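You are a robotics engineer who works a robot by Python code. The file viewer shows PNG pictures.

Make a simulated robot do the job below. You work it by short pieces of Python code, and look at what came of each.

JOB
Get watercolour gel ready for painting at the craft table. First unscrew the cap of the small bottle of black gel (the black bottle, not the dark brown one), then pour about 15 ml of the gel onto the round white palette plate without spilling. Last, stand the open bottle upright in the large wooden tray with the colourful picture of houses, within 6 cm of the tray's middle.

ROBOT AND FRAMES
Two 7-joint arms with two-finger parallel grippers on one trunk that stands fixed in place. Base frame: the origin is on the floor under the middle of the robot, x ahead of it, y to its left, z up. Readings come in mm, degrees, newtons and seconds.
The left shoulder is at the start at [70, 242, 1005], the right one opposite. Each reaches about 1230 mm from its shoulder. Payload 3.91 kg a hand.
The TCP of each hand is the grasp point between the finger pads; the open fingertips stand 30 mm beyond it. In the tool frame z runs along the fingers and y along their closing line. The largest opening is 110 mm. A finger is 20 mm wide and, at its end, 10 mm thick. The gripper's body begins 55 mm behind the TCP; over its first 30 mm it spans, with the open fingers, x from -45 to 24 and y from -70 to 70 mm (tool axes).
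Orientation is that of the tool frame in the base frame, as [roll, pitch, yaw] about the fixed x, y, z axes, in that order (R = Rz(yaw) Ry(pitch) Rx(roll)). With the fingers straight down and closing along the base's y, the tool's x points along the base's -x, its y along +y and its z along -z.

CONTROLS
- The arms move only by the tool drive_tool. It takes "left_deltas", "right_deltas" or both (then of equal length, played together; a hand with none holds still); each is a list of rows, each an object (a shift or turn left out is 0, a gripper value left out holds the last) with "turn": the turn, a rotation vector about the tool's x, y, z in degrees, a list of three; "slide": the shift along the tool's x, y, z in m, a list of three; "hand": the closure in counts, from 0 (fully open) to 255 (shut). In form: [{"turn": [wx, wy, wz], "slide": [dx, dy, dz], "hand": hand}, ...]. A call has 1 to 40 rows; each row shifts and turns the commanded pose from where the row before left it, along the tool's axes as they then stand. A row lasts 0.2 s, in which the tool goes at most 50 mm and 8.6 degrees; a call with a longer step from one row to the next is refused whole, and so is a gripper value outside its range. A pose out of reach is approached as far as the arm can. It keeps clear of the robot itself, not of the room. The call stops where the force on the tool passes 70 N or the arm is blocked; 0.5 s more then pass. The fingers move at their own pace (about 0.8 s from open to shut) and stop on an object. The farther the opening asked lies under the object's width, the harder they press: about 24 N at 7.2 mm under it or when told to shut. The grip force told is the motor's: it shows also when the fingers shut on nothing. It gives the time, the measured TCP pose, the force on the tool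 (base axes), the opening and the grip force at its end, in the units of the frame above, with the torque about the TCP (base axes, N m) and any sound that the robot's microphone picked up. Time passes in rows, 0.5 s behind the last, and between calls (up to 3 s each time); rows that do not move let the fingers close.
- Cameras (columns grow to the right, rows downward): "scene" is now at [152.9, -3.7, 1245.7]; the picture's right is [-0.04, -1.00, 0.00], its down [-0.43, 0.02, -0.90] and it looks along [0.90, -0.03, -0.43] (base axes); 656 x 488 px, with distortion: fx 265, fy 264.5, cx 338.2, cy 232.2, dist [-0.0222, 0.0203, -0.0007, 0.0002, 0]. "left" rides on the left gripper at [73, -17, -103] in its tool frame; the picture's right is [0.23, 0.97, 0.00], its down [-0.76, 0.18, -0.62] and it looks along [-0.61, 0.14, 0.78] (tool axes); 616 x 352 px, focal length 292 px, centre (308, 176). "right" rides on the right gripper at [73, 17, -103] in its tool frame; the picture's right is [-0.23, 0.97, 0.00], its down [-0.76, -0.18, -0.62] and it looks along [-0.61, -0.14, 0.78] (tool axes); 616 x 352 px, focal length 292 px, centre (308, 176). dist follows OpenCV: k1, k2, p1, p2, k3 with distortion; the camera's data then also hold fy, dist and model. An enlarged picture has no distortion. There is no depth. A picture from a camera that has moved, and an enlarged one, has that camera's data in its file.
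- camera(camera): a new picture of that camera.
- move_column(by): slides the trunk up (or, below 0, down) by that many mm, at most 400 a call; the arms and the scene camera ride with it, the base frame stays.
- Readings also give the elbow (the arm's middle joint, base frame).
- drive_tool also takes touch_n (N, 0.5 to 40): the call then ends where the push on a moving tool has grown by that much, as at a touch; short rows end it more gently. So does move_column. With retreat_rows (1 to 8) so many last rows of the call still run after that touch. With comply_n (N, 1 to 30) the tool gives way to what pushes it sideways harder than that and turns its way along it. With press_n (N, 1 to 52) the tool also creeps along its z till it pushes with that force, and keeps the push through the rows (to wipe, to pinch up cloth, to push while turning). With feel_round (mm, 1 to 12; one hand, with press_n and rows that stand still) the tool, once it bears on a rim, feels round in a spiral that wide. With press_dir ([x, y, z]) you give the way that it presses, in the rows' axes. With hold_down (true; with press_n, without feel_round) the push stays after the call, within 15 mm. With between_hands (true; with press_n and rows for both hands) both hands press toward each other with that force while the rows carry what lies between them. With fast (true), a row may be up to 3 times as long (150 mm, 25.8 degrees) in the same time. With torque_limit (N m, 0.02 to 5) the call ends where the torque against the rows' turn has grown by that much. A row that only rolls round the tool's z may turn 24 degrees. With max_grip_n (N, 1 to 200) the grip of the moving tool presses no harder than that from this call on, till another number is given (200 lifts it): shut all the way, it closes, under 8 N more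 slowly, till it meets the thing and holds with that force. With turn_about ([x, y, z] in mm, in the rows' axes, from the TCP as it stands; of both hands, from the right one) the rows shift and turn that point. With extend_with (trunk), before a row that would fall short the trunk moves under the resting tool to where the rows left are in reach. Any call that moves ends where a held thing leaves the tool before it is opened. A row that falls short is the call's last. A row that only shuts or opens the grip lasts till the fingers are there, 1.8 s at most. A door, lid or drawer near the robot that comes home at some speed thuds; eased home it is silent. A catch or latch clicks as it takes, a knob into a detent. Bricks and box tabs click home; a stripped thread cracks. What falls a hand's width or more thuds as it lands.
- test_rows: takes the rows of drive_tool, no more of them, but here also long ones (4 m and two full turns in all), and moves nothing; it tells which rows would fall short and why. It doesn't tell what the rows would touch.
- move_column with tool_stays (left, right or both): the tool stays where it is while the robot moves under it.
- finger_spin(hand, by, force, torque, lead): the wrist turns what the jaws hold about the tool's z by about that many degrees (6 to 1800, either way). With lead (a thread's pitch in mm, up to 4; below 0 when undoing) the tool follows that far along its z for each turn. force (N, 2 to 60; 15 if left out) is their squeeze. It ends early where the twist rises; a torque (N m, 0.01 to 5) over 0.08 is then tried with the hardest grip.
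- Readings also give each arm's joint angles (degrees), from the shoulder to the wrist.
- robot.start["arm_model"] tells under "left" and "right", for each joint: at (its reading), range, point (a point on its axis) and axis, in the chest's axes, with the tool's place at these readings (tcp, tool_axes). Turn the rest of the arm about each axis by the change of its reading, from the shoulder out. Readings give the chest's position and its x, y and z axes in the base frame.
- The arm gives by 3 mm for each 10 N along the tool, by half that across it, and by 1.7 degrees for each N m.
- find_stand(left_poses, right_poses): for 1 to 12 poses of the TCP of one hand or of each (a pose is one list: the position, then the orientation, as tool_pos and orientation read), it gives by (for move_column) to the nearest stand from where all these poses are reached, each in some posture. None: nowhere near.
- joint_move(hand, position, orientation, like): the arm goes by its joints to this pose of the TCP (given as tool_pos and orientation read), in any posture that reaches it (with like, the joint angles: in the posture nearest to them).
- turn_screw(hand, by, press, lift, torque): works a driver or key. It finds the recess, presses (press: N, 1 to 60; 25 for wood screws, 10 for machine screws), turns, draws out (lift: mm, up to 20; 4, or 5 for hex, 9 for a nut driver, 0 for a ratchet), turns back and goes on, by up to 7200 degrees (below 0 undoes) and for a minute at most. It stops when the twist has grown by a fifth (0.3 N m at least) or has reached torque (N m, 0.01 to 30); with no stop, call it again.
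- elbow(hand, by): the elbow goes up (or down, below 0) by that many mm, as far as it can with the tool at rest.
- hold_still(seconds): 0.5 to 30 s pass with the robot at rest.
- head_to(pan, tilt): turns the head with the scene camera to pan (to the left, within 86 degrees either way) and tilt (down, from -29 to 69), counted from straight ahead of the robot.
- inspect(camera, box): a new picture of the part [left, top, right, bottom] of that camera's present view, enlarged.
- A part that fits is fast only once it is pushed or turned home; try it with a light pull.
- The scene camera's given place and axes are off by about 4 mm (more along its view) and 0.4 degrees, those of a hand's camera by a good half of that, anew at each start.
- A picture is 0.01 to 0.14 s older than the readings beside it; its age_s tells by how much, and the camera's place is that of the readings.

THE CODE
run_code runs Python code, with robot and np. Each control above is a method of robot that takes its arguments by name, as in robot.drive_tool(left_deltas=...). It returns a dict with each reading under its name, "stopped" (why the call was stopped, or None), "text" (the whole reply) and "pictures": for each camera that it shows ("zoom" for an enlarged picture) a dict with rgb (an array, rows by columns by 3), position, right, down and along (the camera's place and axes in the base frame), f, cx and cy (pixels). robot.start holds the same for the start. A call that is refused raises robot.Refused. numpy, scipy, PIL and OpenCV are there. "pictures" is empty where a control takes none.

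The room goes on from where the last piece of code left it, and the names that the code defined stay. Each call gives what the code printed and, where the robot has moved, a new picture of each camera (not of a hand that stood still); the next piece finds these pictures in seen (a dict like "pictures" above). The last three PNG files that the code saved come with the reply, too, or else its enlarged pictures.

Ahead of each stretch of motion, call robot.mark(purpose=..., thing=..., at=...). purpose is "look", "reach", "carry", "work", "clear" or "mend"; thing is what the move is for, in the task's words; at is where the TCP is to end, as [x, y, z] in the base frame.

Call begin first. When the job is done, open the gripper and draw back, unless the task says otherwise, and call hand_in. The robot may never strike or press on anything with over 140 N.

Request:
begin()

```text
The code runs in /workdir/runs/start0.
time: 0.0
left_tool_pos: [576.2, 280.4, 1061.0]
left_orientation: [-180.0, -0.1, 180.0]
left_contact_force: [0.6, -0.4, -0.2]
left_torque: [-0.02, 0.02, -0.01]
left_gripper_width: 110.0
left_finger_force: 0.1
left_joint angles: [91.4, 58.4, -59.8, 123.6, 109.0, -115.2, 69.6]
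left_elbow: [379.1, 686.3, 1031.3]
right_tool_pos: [562.3, -307.9, 1071.9]
right_orientation: [180.0, -0.1, -180.0]
right_contact_force: [-0.1, -0.4, 0.5]
right_torque: [-0.03, 0.02, 0.0]
right_gripper_width: 110.1
right_finger_force: 0.0
right_joint angles: [93.7, 62.2, -60.7, 124.3, 110.9, -115.2, 67.2]
right_elbow: [349.7, -702.8, 1041.5]
trunk travel left (down, up): [-450.0, 490.0]
chest position: [7.8, 0.1, 1004.0]
chest axes: [[1.0, 0.0, -0.0078], [0.0, 1.0, 0.0002], [0.0078, -0.0002, 1.0]]
head pan, tilt: [-2.1, 25.2]
at 0 s; pictures: scene, right, left
```

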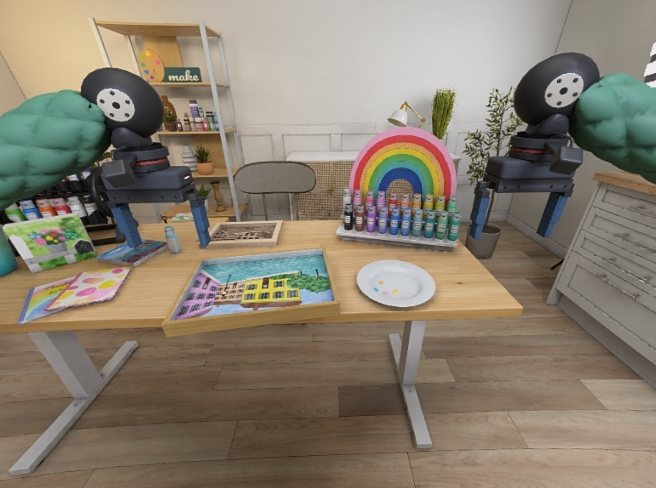

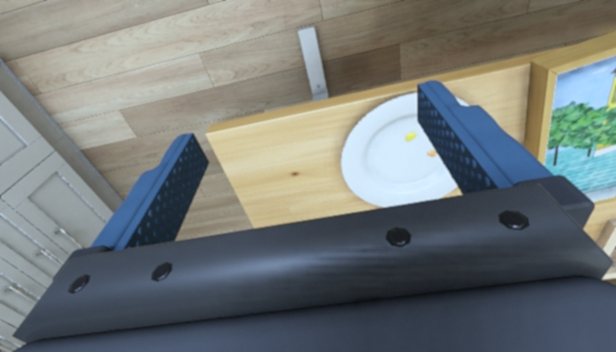

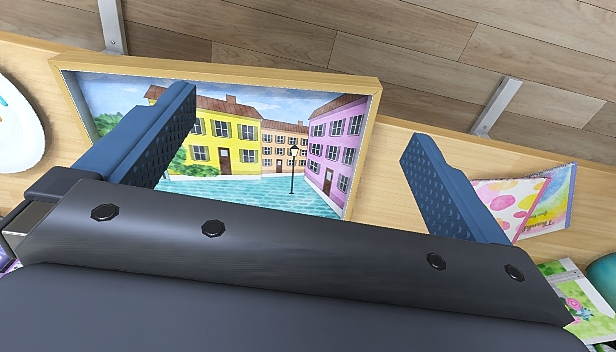

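```python
import numpy as np
from PIL import Image
print(robot.start.keys())
S=robot.start['pictures']['scene']
print({k:v for k,v in S.items() if k!='rgb'})
r=robot.inspect(camera='scene',box=[325,165,475,275])
Z1=r['pictures']['zoom']; print({k:v for k,v in Z1.items() if k!='rgb'}, Z1['rgb'].shape)
r=robot.inspect(camera='scene',box=[330,175,410,245])
Z2=r['pictures']['zoom']; print({k:v for k,v in Z2.items() if k!='rgb'}, Z2['rgb'].shape)
r=robot.inspect(camera='scene',box=[90,195,360,345])
Z3=r['pictures']['zoom']; print({k:v for k,v in Z3.items() if k!='rgb'}, Z3['rgb'].shape)
print(robot.start['arm_model'])
```

```text
dict_keys(['stopped', 'text', 'time', 'left_tool_pos', 'left_orientation', 'left_contact_force', 'left_torque', 'left_gripper_width', 'left_finger_force', 'left_joint angles', 'left_elbow', 'right_tool_pos', 'right_orientation', 'right_contact_force', 'right_torque', 'right_gripper_width', 'right_finger_force', 'right_joint angles', 'right_elbow', 'trunk travel left (down, up)', 'chest position', 'chest axes', 'head pan, tilt', 'pictures', 'arm_model'])
{'position': array([ 152.9,   -3.7, 1245.7]), 'right': array([-3.640e-02, -9.993e-01,  1.000e-04]), 'down': array([-0.4329,  0.0157, -0.9013]), 'along': array([ 0.9007, -0.0328, -0.4332]), 'f': 265.0, 'cx': 338.2, 'cy': 232.2, 'fy': 264.5, 'dist': array([-0.0222,  0.0203, -0.0007,  0.0002,  0.    ]), 'model': 'radial', 'age_s': 0.028}
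{'position': array([ 152.9,   -3.7, 1245.7]), 'right': array([-3.640e-02, -9.993e-01,  1.000e-04]), 'down': array([-0.4329,  0.0157, -0.9013]), 'along': array([ 0.9007, -0.0328, -0.4332]), 'f': 1153.4, 'cx': 57.5, 'cy': 297.4, 'age_s': 0.028} (489, 656, 3)
{'position': array([ 152.9,   -3.7, 1245.7]), 'right': array([-3.640e-02, -9.993e-01,  1.000e-04]), 'down': array([-0.4329,  0.0157, -0.9013]), 'along': array([ 0.9007, -0.0328, -0.4332]), 'f': 1845.4, 'cx': 105.9, 'cy': 399.4, 'age_s': 0.028} (489, 656, 3)
{'position': array([ 152.9,   -3.7, 1245.7]), 'right': array([-3.640e-02, -9.993e-01,  1.000e-04]), 'down': array([-0.4329,  0.0157, -0.9013]), 'along': array([ 0.9007, -0.0328, -0.4332]), 'f': 641.0, 'cx': 602.9, 'cy': 151.8, 'age_s': 0.028} (489, 656, 3)
{'left': {'at': [91.43, 58.42, -59.75, 123.58, 108.95, -115.19, 69.59], 'range': [[-66.0, 170.0], [-23.0, 147.0], [-147.0, 147.0], [2.0, 144.0], [-164.0, 164.0], [-115.0, 115.0], [-172.0, 172.0]], 'point': [[62.1, 156.1, 1.2], [62.1, 242.7, 1.2], [147.1, 380.9, 3.9], [371.9, 686.6, 30.0], [452.3, 568.2, 110.0], [557.3, 280.3, 256.1], [558.1, 280.3, 201.1]], 'axis': [[0.0, -1.0, 0.0002], [-0.0328, 0.0002, 0.9995], [-0.5235, -0.8519, -0.017], [0.4572, -0.264, -0.8493], [-0.3094, 0.8481, -0.4302], [-0.9371, -0.3488, -0.0137], [-0.0146, -0.0001, 0.9999]], 'slides': [False, False, False, False, False, False, False], 'tcp': [560.1, 280.3, 66.1], 'tool_axes': [[-0.9999, -0.0001, -0.0146], [-0.0001, 1.0, 0.0001], [0.0146, 0.0001, -0.9999]]}, 'right': {'at': [93.74, 62.23, -60.71, 124.3, 110.9, -115.19, 67.18], 'range': [[-66.0, 170.0], [-23.0, 147.0], [-147.0, 147.0], [2.0, 144.0], [-164.0, 164.0], [-115.0, 115.0], [-172.0, 172.0]], 'point': [[62.1, -155.7, 1.2], [62.1, -242.3, 1.3], [137.5, -385.9, 6.8], [340.7, -705.7,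 39.9], [425.3, -591.1, 121.1], [542.2, -307.8, 267.1], [543.0, -307.8, 212.1]], 'axis': [[0.0, -1.0, 0.0002], [0.073, -0.0002, -0.9973], [0.4647, -0.8848, 0.0342], [-0.4953, -0.2278, 0.8383], [0.3444, 0.8344, 0.4302], [0.9217, -0.3875, 0.0137], [0.0146, -0.0007, -0.9999]], 'slides': [False, False, False, False, False, False, False], 'tcp': [545.0, -307.9, 77.2], 'tool_axes': [[-0.9999, -0.0003, -0.0146], [-0.0003, 1.0, -0.0007], [0.0146, -0.0007, -0.9999]]}}
at 0 s; pictures: 002_zoom.png, 003_zoom.png, 004_zoom.png
```

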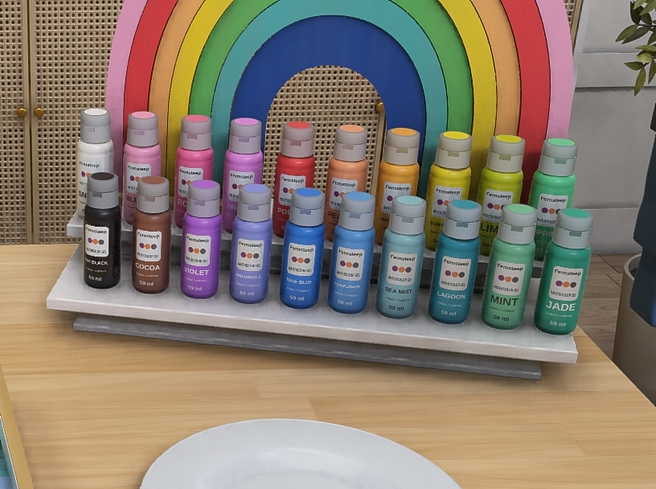

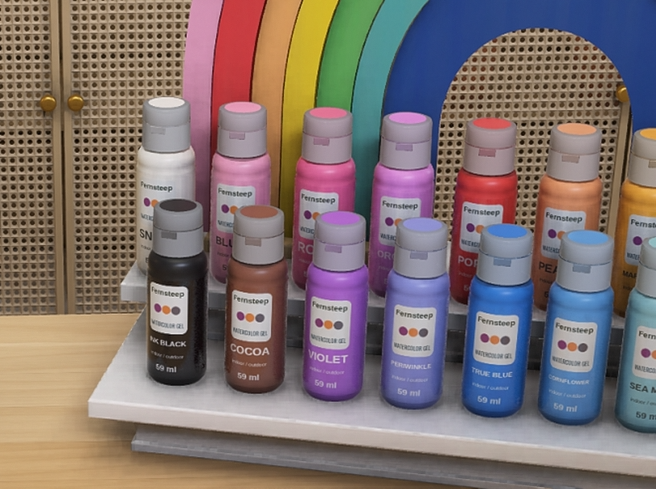

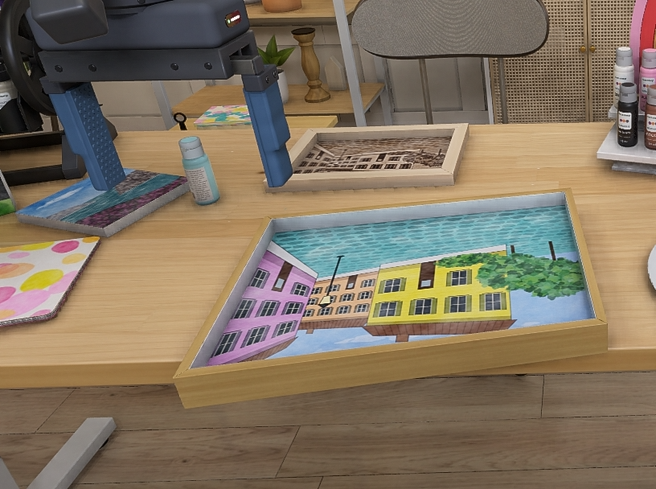

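```python
import cv2
from scipy.spatial.transform import Rotation as Rot
def ray(P,u,v):
    if 'dist' in P and P.get('dist') is not None:
        K=np.array([[P['f'],0,P['cx']],[0,P.get('fy',P['f']),P['cy']],[0,0,1]])
        x,y=cv2.undistortPoints(np.array([[[u,v]]],float),K,np.array(P['dist']))[0,0]
    else:
        x=(u-P['cx'])/P['f'];y=(v-P['cy'])/P['f']
    d=np.array(P['along'])+x*np.array(P['right'])+y*np.array(P['down'])
    return np.array(P['position'],float),d/np.linalg.norm(d)
def hit(P,u,v,z):
    o,d=ray(P,u,v);return o+d*(z-o[2])/d[2]
def tri(*obs):
    A=np.zeros((3,3));b=np.zeros(3);R=[ray(*o) for o in obs]
    for o,d in R:
        M=np.eye(3)-np.outer(d,d);A+=M;b+=M@o
    p=np.linalg.solve(A,b)
    return p.round(1),[round(float(np.linalg.norm(np.cross(p-o,d))),1) for o,d in R]
def proj(P,p):
    q=np.array(p,float)-P['position'];z=q@P['along']
    x=q@P['right']/z;y=q@P['down']/z
    if 'dist' in P and P.get('dist') is not None:
        k1,k2,p1,p2,k3=P['dist'];r2=x*x+y*y;c=1+k1*r2+k2*r2*r2
        x,y=x*c+2*p1*x*y+p2*(r2+2*x*x),y*c+p1*(r2+2*y*y)+2*p2*x*y
    return np.array([P['cx']+P['f']*x,P['cy']+P.get('fy',P['f'])*y])
def zoom(cam,box):
    return robot.inspect(camera=cam,box=box)['pictures']['zoom']
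Z4=zoom('scene',[345,240,535,330])
Z5=zoom('right',[190,40,560,240])
Z6=zoom('left',[30,30,410,240])
for Z in (Z4,Z5,Z6): print({k:v for k,v in Z.items() if k!='rgb'}, Z['rgb'].shape)
```

```text
{'position': array([ 152.9,   -3.7, 1245.7]), 'right': array([-3.640e-02, -9.993e-01,  1.000e-04]), 'down': array([-0.4329,  0.0157, -0.9013]), 'along': array([ 0.9007, -0.0328, -0.4332]), 'f': 909.4, 'cx': -23.6, 'cy': 61.6, 'age_s': 0.028} (489, 656, 3)
{'position': array([ 489.1, -292.1, 1173.8]), 'right': array([0.226 , 0.9741, 0.0011]), 'down': array([ 0.7618, -0.1775,  0.6231]), 'along': array([ 0.607 , -0.1401, -0.7822]), 'f': 485.9, 'cx': 196.5, 'cy': 235.9, 'age_s': 0.021} (352, 616, 3)
{'position': array([ 504. ,  263.4, 1163.8]), 'right': array([-2.267e-01,  9.739e-01, -3.000e-04]), 'down': array([0.7635, 0.1779, 0.6208]), 'along': array([ 0.6047,  0.1405, -0.784 ]), 'f': 473.1, 'cx': 450.7, 'cy': 242.5, 'age_s': 0.037} (352, 616, 3)
at 0 s; pictures: 005_zoom.png, 006_zoom.png, 007_zoom.png
```

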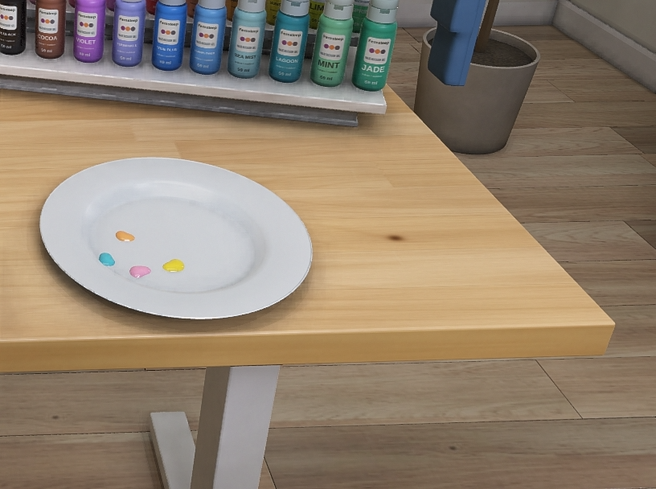

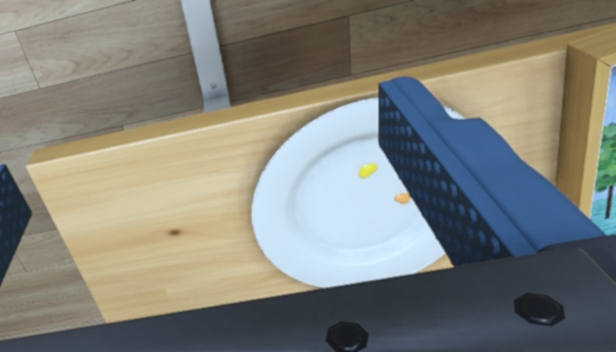

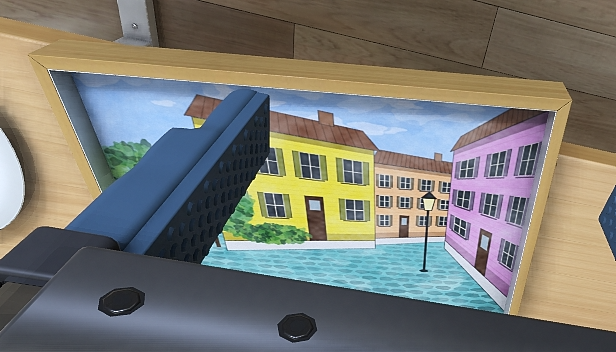

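```python
print('knot',tri((Z4,395,238),(Z5,175,232)))
print('corner',tri((Z4,614,323),(Z5,28,166)))
print('yellow',tri((Z4,174,265),(Z5,368,171)))
print('orange',tri((Z4,125,236),(Z5,403,198)))
print('tray near-left top outer',tri((Z3,175,378),(Z6,571,99)))
print('tray near-right top outer',tri((Z3,607,322),(Z6,29,53)),tri((Z3,607,322),(Z5,568,44)))
print('lamp base',tri((Z3,340,256),(Z6,424,271)))
print('lamp head',tri((Z3,325,300),(Z6,428,202)))
print('door yellow',tri((Z3,427,279),(Z6,314,205)))
```

```text
knot (array([ 791.7, -389.5,  764.5]), [5.0, 5.0])
corner (array([ 685.1, -512.3,  758.2]), [5.9, 5.9])
yellow (array([ 760. , -188.2,  766.4]), [4.6, 4.6])
orange (array([ 799. , -154.6,  768. ]), [4.3, 4.3])
tray near-left top outer (array([629. , 393.2, 781.6]), [1.9, 1.9])
tray near-right top outer (array([686.4, -27.3, 788.6]), [0.4, 0.4]) (array([675.3, -31.7, 789.4]), [8.3, 8.3])
lamp base (array([864.9, 315.9, 757.5]), [0.2, 0.2])
lamp head (array([768.2, 301. , 762. ]), [0.1, 0.1])
door yellow (array([796.2, 188.3, 766.7]), [1.7, 1.7])
at 0 s; pictures: none, as the robot has not moved
```

```python
for zt in (752,760):
    print('zt',zt)
    print('rack base L',hit(Z1,74,330,zt).round(),'R',hit(Z1,541,379,zt).round())
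    for h in (20,30,40):
        print(h,'plat FL',hit(Z2,88,401,zt+h).round(),'FR',hit(Z1,577,352,zt+h).round(),'black base front',hit(Z2,176,386,zt+h).round(),'cocoa',hit(Z2,254,394,zt+h).round(),'jade',hit(Z1,555,336,zt+h).round())
    print('plate rim',[hit(Z4,u,v,zt+20).round() for u,v in [(40,225),(312,255),(150,157),(200,318)]])
    print('tray',[hit(Z3,u,v,zt+30).round() for u,v in [(175,378),(607,322),(572,189),(267,215)]])
    print('table edge',[hit(S,u,v,zt).round() for u,v in [(522,308),(340,313),(0,325),(460,240),(440,222),(290,221)]])
Z7=zoom('scene',[335,182,375,236])
Image.fromarray(Z7['rgb']).resize((1312,978),Image.LANCZOS).save('a.png')
print({k:v for k,v in Z7.items() if k!='rgb'})
```

```text
zt 752
rack base L [1109.  -54.  752.] R [1002. -451.  752.]
20 plat FL [1136.  -29.  772.] FR [1013. -484.  772.] black base front [1155.  -82.  772.] cocoa [1142. -128.  772.] jade [1043. -477.  772.]
30 plat FL [1115.  -28.  782.] FR [ 995. -474.  782.] black base front [1134.  -81.  782.] cocoa [1121. -125.  782.] jade [1024. -467.  782.]
40 plat FL [1094.  -28.  792.] FR [ 977. -463.  792.] black base front [1113.  -79.  792.] cocoa [1100. -123.  792.] jade [1005. -457.  792.]
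plate rim [array([806., -83., 772.]), array([ 756., -306.,  772.]), array([ 914., -203.,  772.]), array([ 683., -193.,  772.])]
tray [array([630., 391., 782.]), array([695., -28., 782.]), array([991.,  12., 782.]), array([932., 434., 782.])]
table edge [array([ 687., -520.,  752.]), array([687., -28., 752.]), array([681., 808., 752.]), array([1088., -533.,  752.]), array([1272., -522.,  752.]), array([1310.,  182.,  752.])]
zt 760
rack base L [1093.  -53.  760.] R [ 988. -444.  760.]
20 plat FL [1119.  -28.  780.] FR [ 998. -476.  780.] black base front [1138.  -81.  780.] cocoa [1125. -126.  780.] jade [1028. -469.  780.]
30 plat FL [1099.  -28.  790.] FR [ 980. -465.  790.] black base front [1117.  -79.  790.] cocoa [1104. -123.  790.] jade [1009. -459.  790.]
40 plat FL [1078.  -27.  800.] FR [ 962. -455.  800.] black base front [1096.  -78.  800.] cocoa [1084. -121.  800.] jade [ 990. -449.  800.]
plate rim [array([795., -82., 780.]), array([ 746., -301.,  780.]), array([ 902., -200.,  780.]), array([ 674., -189.,  780.])]
tray [array([621., 384., 790.]), array([685., -27., 790.]), array([976.,  12., 790.]), array([918., 426., 790.])]
table edge [array([ 678., -512.,  760.]), array([679., -28., 760.]), array([673., 795., 760.]), array([1073., -525.,  760.]), array([1254., -514.,  760.]), array([1291.,  179.,  760.])]
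{'position': array([ 152.9,   -3.7, 1245.7]), 'right': array([-3.640e-02, -9.993e-01,  1.000e-04]), 'down': array([-0.4329,  0.0157, -0.9013]), 'along': array([ 0.9007, -0.0328, -0.4332]), 'f': 2389.7, 'cx': 176.0, 'cy': 454.0, 'age_s': 0.028}
at 0 s; pictures: a.png
```

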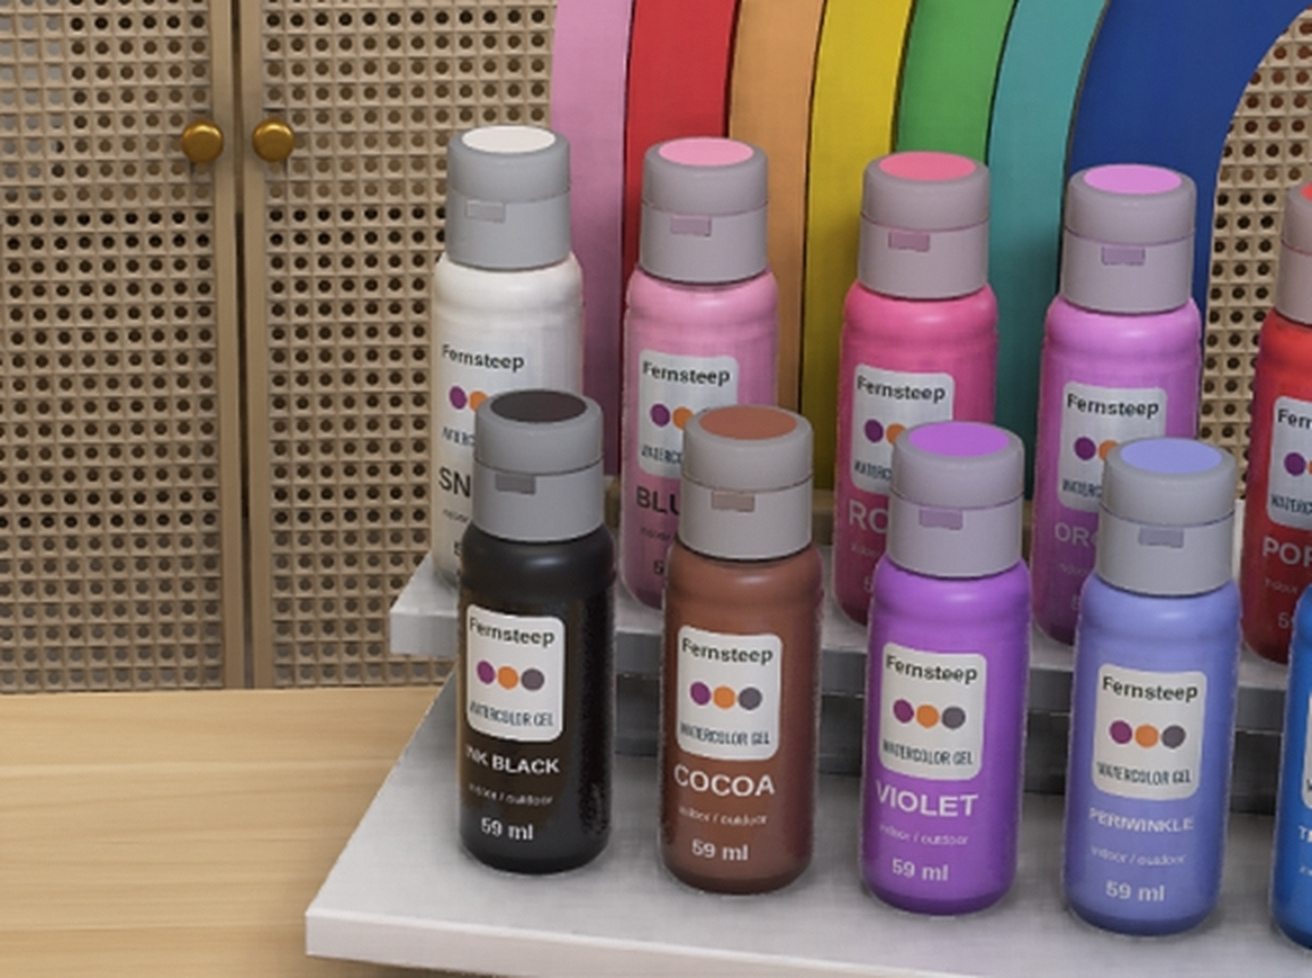

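```python
ZL=zoom('scene',[40,55,260,260])
ZR=zoom('scene',[440,45,640,250])
for Z in (ZL,ZR): print({k:v for k,v in Z.items() if k!='rgb'})
def Rof(rpy): return Rot.from_euler('xyz',rpy,degrees=True).as_matrix()
st=robot.start
from PIL import ImageDraw
for nm,Z,h in (('l',ZL,'left'),('r',ZR,'right')):
    im=Image.fromarray(Z['rgb']).resize((1312,978),Image.LANCZOS);d=ImageDraw.Draw(im)
    R=Rof(st[h+'_orientation']);p=np.array(st[h+'_tool_pos'])
    def P(q): return tuple(2*proj(Z,p+R@np.array(q,float)))
    for z in (-55,-85):
        d.line([P((x,y,z)) for x,y in [(-45,-70),(24,-70),(24,70),(-45,70),(-45,-70)]],fill='red')
    for s in (-1,1):
        d.line([P((x,s*y,30)) for x,y in [(-10,55),(10,55),(10,65),(-10,65),(-10,55)]],fill='yellow')
    for q in [(0,0,0),(73,-17 if h=='left' else 17,-103),(0,0,-190),(0,0,-135)]:
        u,v=P(q);d.ellipse([u-4,v-4,u+4,v+4],outline='cyan')
    im.save(nm+'.png')
```

```text
{'position': array([ 152.9,   -3.7, 1245.7]), 'right': array([-3.640e-02, -9.993e-01,  1.000e-04]), 'down': array([-0.4329,  0.0157, -0.9013]), 'along': array([ 0.9007, -0.0328, -0.4332]), 'f': 627.1, 'cx': 772.3, 'cy': 422.1, 'age_s': 0.028}
{'position': array([ 152.9,   -3.7, 1245.7]), 'right': array([-3.640e-02, -9.993e-01,  1.000e-04]), 'down': array([-0.4329,  0.0157, -0.9013]), 'along': array([ 0.9007, -0.0328, -0.4332]), 'f': 627.6, 'cx': -148.4, 'cy': 446.0, 'age_s': 0.028}
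at 0 s; pictures: l.png, r.png
```

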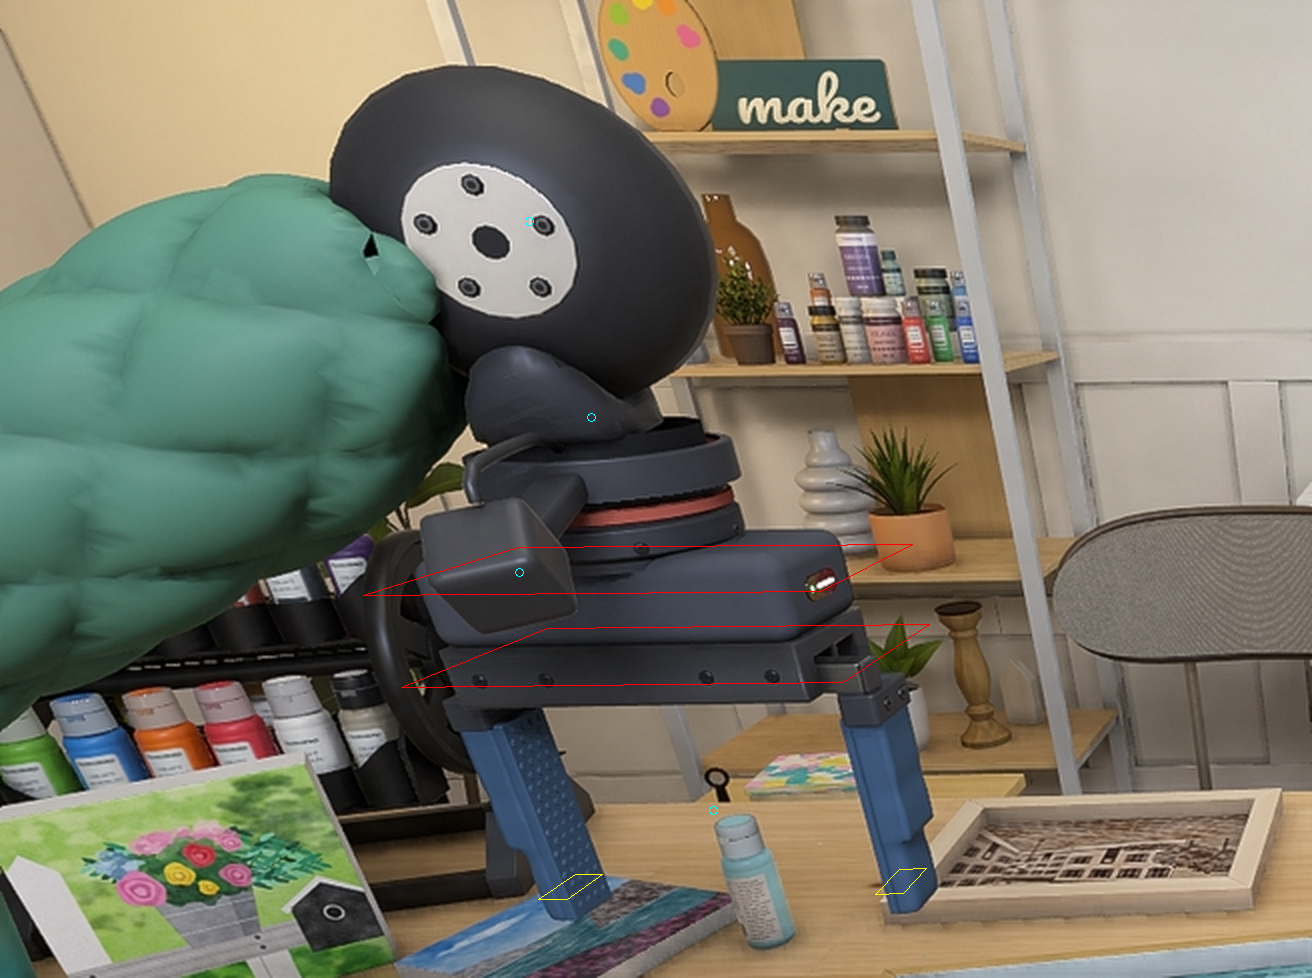

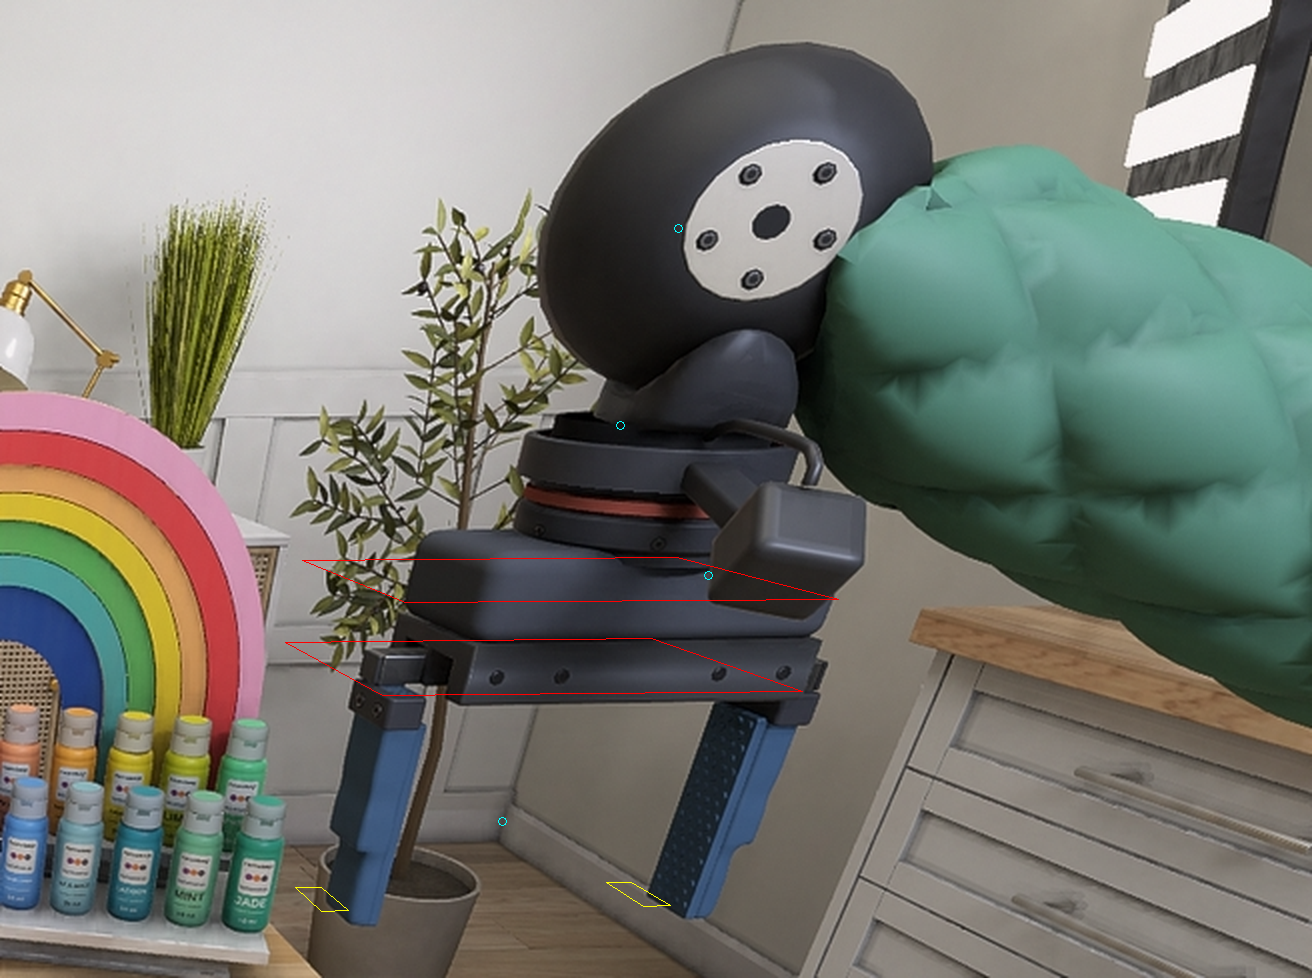

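```python
from scipy.optimize import least_squares
from scipy.spatial.transform import Slerp, RotationSpline
from scipy.interpolate import CubicSpline, PchipInterpolator
AM=robot.start['arm_model']
def fk(h,q,chest=None):
    m=AM[h];T=np.eye(4);pts=[]
    for i in range(7):
        a=np.array(m['axis'][i]);a/=np.linalg.norm(a);p=np.array(m['point'][i])
        pts.append(T[:3,:3]@p+T[:3,3])
        R=Rot.from_rotvec(a*np.radians(q[i]-m['at'][i])).as_matrix()
        M=np.eye(4);M[:3,:3]=R;M[:3,3]=p-R@p;T=T@M
    C=np.array(st['chest axes']).T;c=np.array(st['chest position'] if chest is None else chest)
    return C@(T[:3,:3]@np.array(m['tcp'])+T[:3,3])+c, C@T[:3,:3]@np.array(m['tool_axes']).T,[C@p+c for p in pts]
def ik(h,p,R,q0,w=0.02):
    lo,hi=np.array(AM[h]['range']).T
    q0=np.clip(q0,lo+.01,hi-.01)
    def f(q):
        pp,RR,_=fk(h,q);return np.r_[pp-p,200*Rot.from_matrix(R.T@RR).as_rotvec(),w*(q-q0)]
    s=least_squares(f,q0,bounds=(lo,hi));return s.x,np.linalg.norm(s.fun[:6])
def Rside(h,p):
    h,p=np.radians([h,p]);z=np.array([np.cos(p)*np.cos(h),np.cos(p)*np.sin(h),-np.sin(p)]);x=np.array([np.sin(p)*np.cos(h),np.sin(p)*np.sin(h),np.cos(p)])
    return np.c_[x,np.cross(z,x),z]
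def Rdown(xyaw):
    a=np.radians(xyaw);x=np.array([np.cos(a),np.sin(a),0]);z=np.array([0,0,-1.]);return np.c_[x,np.cross(z,x),z]
def rpy(R): return list(Rot.from_matrix(R).as_euler('xyz',degrees=True))
def rows_from(poses,hands=None):
    rows=[]
    for i in range(1,len(poses)):
        (p0,R0),(p1,R1)=poses[i-1],poses[i]
        r={'slide':[float(v) for v in R0.T@(p1-p0)/1000],'turn':[float(v) for v in np.degrees(Rot.from_matrix(R0.T@R1).as_rotvec())]}
        if hands is not None and hands[i-1] is not None: r['hand']=int(round(hands[i-1]))
        rows.append(r)
    return rows
def ease(n,a=0.25):
    t=(np.arange(n)+.5)/n;v=np.minimum(1,np.minimum(t,1-t)/a+0.08);return np.r_[0,np.cumsum(v)/v.sum()]
def path(keys,n,ts=None,a=0.25):
    P=np.array([k[0] for k in keys],float);RR=Rot.from_matrix([k[1] for k in keys])
    if ts is None:
        d=[max(np.linalg.norm(P[i+1]-P[i])/50,np.degrees((RR[i].inv()*RR[i+1]).magnitude())/8.6,1e-3) for i in range(len(keys)-1)]
        ts=np.r_[0,np.cumsum(d)]/sum(d)
    s=np.clip(ease(n,a),0,1);s[-1]=1;ts=np.array(ts,float);ts[-1]=1
    pp=PchipInterpolator(ts,P)(s);rr=Slerp(ts,RR)(s).as_matrix()
    return list(zip(pp,rr))
def mx(rows): return round(max(np.linalg.norm(r.get('slide',[0,0,0])) for r in rows)*1000,1),round(max(np.linalg.norm(r.get('turn',[0,0,0])) for r in rows),1)
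def pose(r,h): return np.array(r[h+'_tool_pos'],float),Rof(r[h+'_orientation'])
def track(h,poses,q):
    out=[]
    for p,R in poses:
        q,e=ik(h,p,R,q);out.append((q,e))
    return out
last=robot.start
print(fk('left',st['left_joint angles'])[0],fk('right',st['right_joint angles'])[0])
B=np.array([1135,-83,790.]);Rg=Rside(-68,15)
pg=B+[0,0,48]-15*Rg[:,2]
hd=np.array([np.cos(np.radians(-68)),np.sin(np.radians(-68)),0])
ps=pg-120*hd+[0,0,75]
p0,R0=pose(last,'left')
pl=path([(p0,R0),(ps,Rg)],22)
rows=rows_from(pl);print(mx(rows),ps)
T=track('left',pl,np.array(st['left_joint angles']))
for (q,e) in T[::3]: print(q.round(),round(e,1),fk('left',q)[2][3].round())
q,e=ik('left',pg,Rg,T[-1][0]);print('grasp',q.round(),e,fk('left',q)[2][3].round())
t=robot.test_rows(left_deltas=rows+rows_from([(ps,Rg),(pg,Rg)]));print(t['text'])
```

```text
[ 568.22881581  280.10757938 1065.12593685] [ 553.46308399 -307.59423111 1076.62135259]
(np.float64(33.4), np.float64(7.3)) [1084.61957604   41.69592501  916.88228568]
[  91.   58.  -60.  123.  108. -115.   69.] 0.0 [ 382.  685. 1030.]
[  90.   56.  -61.  118.  109. -112.   73.] 0.0 [ 398.  674. 1022.]
[  86.   51.  -62.  108.  112. -104.   83.] 0.0 [433. 645. 999.]
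[ 83.  46. -62.  97. 114. -93.  92.] 0.0 [469. 608. 970.]
[ 79.  40. -61.  86. 116. -82. 101.] 0.0 [500. 567. 939.]
[ 76.  34. -59.  75. 117. -69. 110.] 0.0 [527. 517. 908.]
[ 74.  27. -58.  65. 118. -56. 118.] 0.0 [552. 458. 884.]
[ 73.  22. -57.  58. 118. -49. 122.] 0.0 [566. 419. 875.]
grasp [ 73.   7. -56.  38. 119. -48. 112.] 0.007655325036388981 [593. 279. 869.]
every row is in reach
at 0 s; pictures: scene
```

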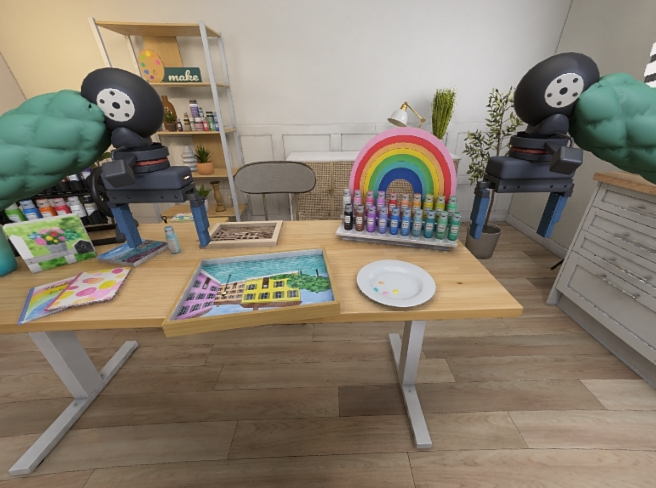

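```python
def rotax(ax,deg): return Rot.from_rotvec(np.array(ax,float)/np.linalg.norm(ax)*np.radians(deg)).as_matrix()
qg=q.copy()
for hu in (-45,-60):
    Ru=Rside(hu,15);Bu=np.array([810,-170,830.]);pu=Bu+[0,0,48]-15*Ru[:,2]
    T=track('left',path([(pg,Rg),(pg+[-40,30,60],Rg),(pu,Ru)],12),qg);qu=T[-1][0];print('unscrew',hu,qu.round(),T[-1][1].round(1),fk('left',qu)[2][3].round())
    for sg in (1,-1):
        T=track('left',path([(pu,Ru),(pu,Ru@rotax([0,0,1],sg*110))],12),qu);print('  pour',sg,T[-1][0].round(),T[-1][1].round(1),'axis',((Ru@rotax([0,0,1],sg*110))@Ru.T@[0,0,1]).round(2))
    for ht in (-30,-45,-60):
        Rt=Rside(ht,15);pt=np.array([800,199,762+48.])-15*Rt[:,2]
        T=track('left',path([(pu,Ru),(pt,Rt)],12),qu);print('  tray',ht,T[-1][0].round(),T[-1][1].round(1),fk('left',T[-1][0])[2][3].round())
pr0,Rr0=pose(last,'right')
for xy in (180,-135,-90,-45,0,90,135):
    T=track('right',path([(pr0,Rr0),(Bu+[0,0,116],Rdown(xy))],12),np.array(st['right_joint angles']));print('right',xy,T[-1][0].round(),T[-1][1].round(1),fk('right',T[-1][0])[2][3].round())
# both-hand clearance
Ru=Rside(-55,15);pu=Bu+[0,0,48]-15*Ru[:,2]
L=rows_from([(p0,R0),(pu+[0,100,60],Ru),(pu,Ru),(pu,Ru),(pu,Ru)])
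Rr=rows_from([(pr0,Rr0),(pr0,Rr0),(pr0,Rr0),(Bu+[0,0,180],Rdown(-170)),(Bu+[0,0,116],Rdown(-170))])
L[0]['hand']=175;Rr[0]['hand']=180
for i in range(14):
    L.append({});Rr.append({'turn':[0,0,-22]})
print(robot.test_rows(left_deltas=L,right_deltas=Rr)['text'])
```

```text
unscrew -45 [ 32.  -8. -25. 109.  23. -66. 172.] 0.0 [379. 154. 568.]
  pour 1 [ 56.  20. -58. 109.  25. -49. 105.] 0.0 axis [-0.88 -0.4  -0.25]
  pour -1 [ 54.  21. -66. 109. 164.  42. 172.] 79.3 axis [ 0.4   0.88 -0.25]
  tray -30 [ 19.  13.  -2. 121.  38. -65. 167.] 0.0 [273. 363. 517.]
  tray -45 [ 21.  17.  -1. 116.  59. -67. 155.] 0.0 [288. 402. 534.]
  tray -60 [ 24.  19.  -0. 110.  75. -74. 143.] 0.0 [312. 417. 552.]
unscrew -60 [ 41.   7. -35. 106.  48. -58. 172.] 0.0 [447. 290. 618.]
  pour 1 [ 63.  25. -64. 106.  50. -35.  89.] 0.0 axis [-0.95 -0.16 -0.25]
  pour -1 [ 57.  25. -69. 106. 164.  22. 172.] 97.6 axis [ 0.62  0.74 -0.25]
  tray -30 [ 19.  18.  -6. 121.  39. -61. 172.] 0.0 [272. 409. 530.]
  tray -45 [ 23.  33. -13. 116.  63. -52. 165.] 0.0 [282. 530. 596.]
  tray -60 [ 26.  34. -13. 110.  84. -58. 147.] 0.0 [301. 535. 611.]
right 180 [  87.   38.  -72.   95.   89. -106.   57.] 0.0 [ 516. -550.  995.]
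right -135 [  86.   38.  -71.   95.   89. -107.   12.] 0.0 [ 517. -548.  988.]
right -90 [  85.   38.  -69.   95.   88. -108.  -33.] 0.0 [ 518. -546.  982.]
right -45 [  85.   38.  -68.   95.   87. -109.  -78.] 0.0 [ 519. -545.  976.]
right 0 [  84.   37.  -67.   95.   87. -109. -123.] 0.0 [ 520. -543.  972.]
right 90 [  90.   39.  -76.   95.   91. -104.  147.] 0.0 [ 513. -554. 1012.]
right 135 [  88.   39.  -74.   95.   90. -105.  102.] 0.0 [ 515. -552. 1003.]
right hand would fall short: row 15, 16, 17, 18 (row 15: joint 7 at its end (1 is at the shoulder); short by 2.0 mm and 23.0 degrees; another posture of the arm reaches the last pose; with extend_with the robot looks for a place from which the rows are in reach)
at 0 s; pictures: scene
```

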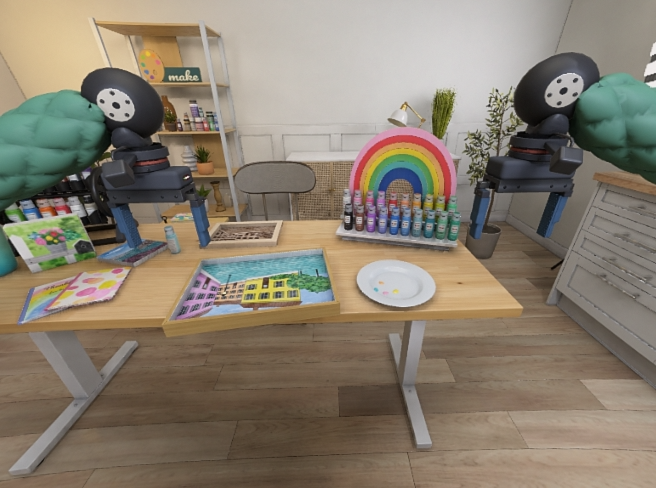

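```python
def ik_el(h,p,R,q0,ez,free=False):
    lo,hi=np.array(AM[h]['range']).T
    if free: lo=lo.copy();hi=hi.copy();lo[[4,6]]=-400;hi[[4,6]]=400
    q0=np.clip(q0,lo+.01,hi-.01)
    def f(q):
        pp,RR,pts=fk(h,q);return np.r_[pp-p,200*Rot.from_matrix(R.T@RR).as_rotvec(),0.05*(pts[3][2]-ez),0.001*(q-q0)]
    s=least_squares(f,q0,bounds=(lo,hi));return s.x,np.linalg.norm(s.fun[:6])
cases={'standoff':(ps,Rg),'grasp':(pg,Rg)}
for hu in (-45,-65):
    Ru=Rside(hu,15);pu=Bu+[0,0,48]-15*Ru[:,2];cases['unscrew%d'%hu]=(pu,Ru)
    cases['pour+%d'%hu]=(pu,Ru@rotax([0,0,1],110))
for ht in (-30,-60,-85):
    Rt=Rside(ht,15);cases['tray%d'%ht]=(np.array([800,199,810.])-15*Rt[:,2],Rt)
for k,(p,R) in cases.items():
    print(k)
    for ez in (850,950,1050):
        q,e=ik_el('left',p,R,np.array([73,22,-57,58,118,-49,122.]),ez,True)
        print('   ',q.round(),round(e,1),fk('left',q)[2][3].round())
```

```text
standoff
    [ 70.  20. -49.  58. 110. -52. 125.] 0.0 [566. 398. 850.]
    [ 83.  25. -80.  58. 144. -40. 113.] 0.0 [571. 441. 950.]
    [  96.   24. -109.   58.  183.  -36.   92.] 0.0 [ 575.  434. 1050.]
grasp
    [ 71.   5. -46.  38. 108. -51. 113.] 0.0 [589. 263. 850.]
    [ 84.  10. -93.  38. 164. -40.  97.] 0.0 [606. 301. 950.]
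    [  98.    3. -142.   38.  229.  -45.   74.] 0.0 [ 610.  250. 1050.]
unscrew-45
    [ 71.  26. -76. 109.  21. -43. 236.] 0.0 [547. 448. 850.]
    [ 84.  27. -91. 109.  16. -39. 253.] 0.0 [564. 459. 950.]
    [  96.   26. -105.  109.    8.  -36.  273.] 0.0 [ 570.  446. 1050.]
pour+-45
    [ 71.  26. -76. 109.  21. -43. 126.] 0.0 [547. 448. 850.]
    [ 84.  27. -91. 109.  16. -39. 143.] 0.0 [564. 459. 950.]
    [  96.   26. -105.  109.    8.  -36.  163.] 0.0 [ 570.  446. 1050.]
unscrew-65
    [ 71.  28. -74. 104.  60. -26. 195.] 0.0 [539. 466. 850.]
    [ 84.  30. -90. 104.  50. -16. 215.] 0.0 [555. 479. 950.]
    [  96.   28. -106.  104.   10.   -9.  265.] 0.0 [ 561.  467. 1050.]
pour+-65
    [ 71.  28. -74. 104.  60. -26.  85.] 0.0 [539. 466. 850.]
    [ 84.  30. -90. 104.  50. -16. 105.] 0.0 [555. 479. 950.]
    [  96.   28. -106.  104.   10.   -9.  155.] 0.0 [ 561.  467. 1050.]
tray-30
    [ 56.  60. -66. 121.  17. -32. 238.] 0.0 [325. 696. 850.]
    [ 79.  62. -94. 121.   3. -30. 262.] 0.0 [349. 704. 950.]
    [ 102.   59. -122.  121.  -13.  -31.  287.] 0.0 [ 376.  688. 1050.]
tray-60
    [ 55.  60. -62. 110. 113. -23. 138.] 0.0 [322. 697. 850.]
    [ 79.  63. -92. 110. 145. -13. 113.] 0.0 [342. 708. 950.]
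    [ 102.   60. -122.  110.  210.  -13.   56.] 0.0 [ 367.  694. 1050.]
tray-85
    [ 59.  56. -63.  97. 141. -50. 107.] 0.0 [364. 671. 850.]
    [ 80.  58. -92.  97. 162. -44.  92.] 0.0 [382. 683. 950.]
    [ 101.   55. -121.   97.  185.  -43.   73.] 0.0 [ 405.  666. 1050.]
at 0 s; pictures: none, as the robot has not moved
```

```python
print(t.keys())
def show(r,hs=('left',)):
    print('t',r['time'],'stopped',r['stopped'],'chest',r.get('chest position'))
    for h in hs:
        print(h,r[h+'_tool_pos'],r[h+'_orientation'],'F',r[h+'_contact_force'],'T',r[h+'_torque'],'w',r[h+'_gripper_width'],'gf',r[h+'_finger_force'],'\n   q',r[h+'_joint angles'],'elbow',r[h+'_elbow'])
Rg=Rside(-72,18);hd=np.array([np.cos(np.radians(-72)),np.sin(np.radians(-72)),0])
pg=B+[0,0,48]-15*Rg[:,2]
ps=pg-115*hd+[0,0,75]
pl=path([(p0,R0),(ps,Rg)],22)
rows=rows_from(pl,[148]*22);print(mx(rows),ps)
robot.mark(purpose='reach',thing='black gel bottle',at=[float(v) for v in ps])
last=robot.drive_tool(left_deltas=rows[:14]);show(last)
print(last['text'])
if last['left_elbow'][2]>900 and not last['stopped']:
    last=robot.drive_tool(left_deltas=rows[14:]);show(last)
```

```text
dict_keys(['stopped', 'text', 'every row is in reach', 'pictures'])
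(np.float64(34.0), np.float64(7.1)) [1095.05465625   39.93912683  917.63525492]
t 3.5 stopped None chest [9.5, -1.1, 1004.1]
left [925.2, 115.5, 966.8] [-155.5, -47.6, -124.4] F [-0.7, -0.2, 0.3] T [-0.03, -0.01, 0.03] w 45.7 gf 0.1 
   q [84.1, 37.1, -70.2, 77.6, 123.6, -72.8, 103.9] elbow [522.1, 541.1, 969.9]
time: 3.5
left_tool_pos: [925.2, 115.5, 966.8]
left_orientation: [-155.5, -47.6, -124.4]
left_contact_force: [-0.7, -0.2, 0.3]
left_torque: [-0.03, -0.01, 0.03]
left_gripper_width: 45.7
left_finger_force: 0.1
left_joint angles: [84.1, 37.1, -70.2, 77.6, 123.6, -72.8, 103.9]
left_elbow: [522.1, 541.1, 969.9]
right_tool_pos: [559.7, -309.9, 1072.3]
right_orientation: [180.0, -0.1, -180.0]
right_contact_force: [0.3, 0.1, -0.4]
right_torque: [-0.02, -0.02, 0.0]
right_gripper_width: 110.1
right_finger_force: 0.0
right_joint angles: [93.9, 62.3, -60.6, 124.5, 111.1, -115.3, 67.3]
right_elbow: [347.9, -703.0, 1038.8]
left joints allow a turn about the tool's z of: [280.0, -90.0]
trunk travel left (down, up): [-450.0, 490.0]
chest position: [9.5, -1.1, 1004.1]
chest axes: [[1.0, 0.0, -0.0094], [0.0, 1.0, 0.001], [0.0094, -0.001, 1.0]]
head pan, tilt: [-2.1, 25.2]
t 6.2 stopped None chest [10.5, -2.4, 1005.0]
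left [1095.3, 39.3, 917.1] [179.9, -72.0, -72.1] F [0.6, -1.6, 0.1] T [-0.01, 0.01, 0.01] w 45.7 gf 0.1 
   q [78.7, 22.2, -66.1, 54.3, 127.9, -51.0, 118.0] elbow [576.9, 416.0, 918.2]
at 6 s; pictures: scene, left
```

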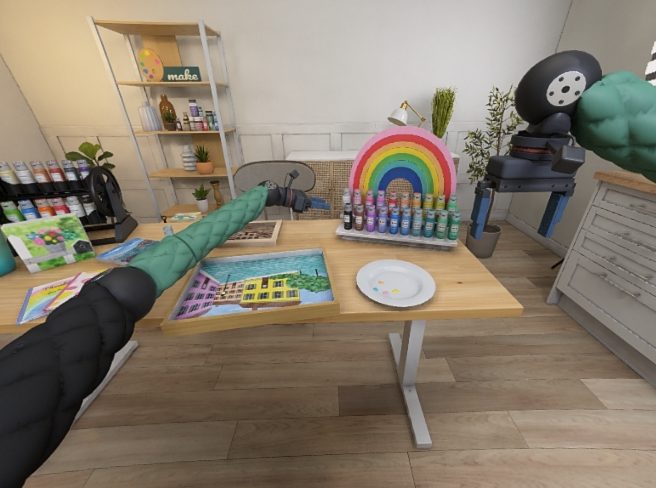

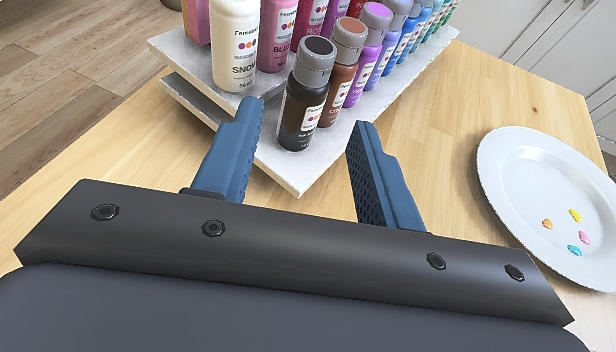

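```python
L1=seen['left'];S1=seen['scene']
A1=zoom('left',[140,0,440,200])
A2=zoom('scene',[295,180,385,250])
A3=zoom('left',[440,100,616,310])
def save2(Z,n,k=2): Image.fromarray(Z['rgb']).resize((Z['rgb'].shape[1]*k,Z['rgb'].shape[0]*k),Image.LANCZOS).save(n)
save2(A1,'a1.png');save2(A2,'a2.png');save2(A3,'a3.png')
for Z in (L1,A1,A2,A3): print({k:v for k,v in Z.items() if k!='rgb'})
```

```text
{'position': array([1086.9,  116.5, 1018.6]), 'right': array([-0.9059, -0.364 ,  0.2165]), 'down': array([-0.4221,  0.7334, -0.5329]), 'along': array([ 0.0352, -0.5741, -0.818 ]), 'f': 291.8, 'cx': 308.0, 'cy': 176.0, 'age_s': 0.047}
{'position': array([1086.9,  116.5, 1018.6]), 'right': array([-0.9059, -0.364 ,  0.2165]), 'down': array([-0.4221,  0.7334, -0.5329]), 'along': array([ 0.0352, -0.5741, -0.818 ]), 'f': 513.6, 'cx': 339.7, 'cy': 309.8, 'age_s': 0.047}
{'position': array([ 155.9,   -5.7, 1245.1]), 'right': array([-0.0365, -0.9993, -0.0015]), 'down': array([-0.4351,  0.0172, -0.9002]), 'along': array([ 0.8996, -0.0322, -0.4354]), 'f': 1845.4, 'cx': 315.4, 'cy': 364.2, 'age_s': 0.038}
{'position': array([1086.9,  116.5, 1018.6]), 'right': array([-0.9059, -0.364 ,  0.2165]), 'down': array([-0.4221,  0.7334, -0.5329]), 'along': array([ 0.0352, -0.5741, -0.818 ]), 'f': 489.2, 'cx': 99.7, 'cy': 127.4, 'age_s': 0.047}
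at 6 s; pictures: a1.png, a2.png, a3.png
```

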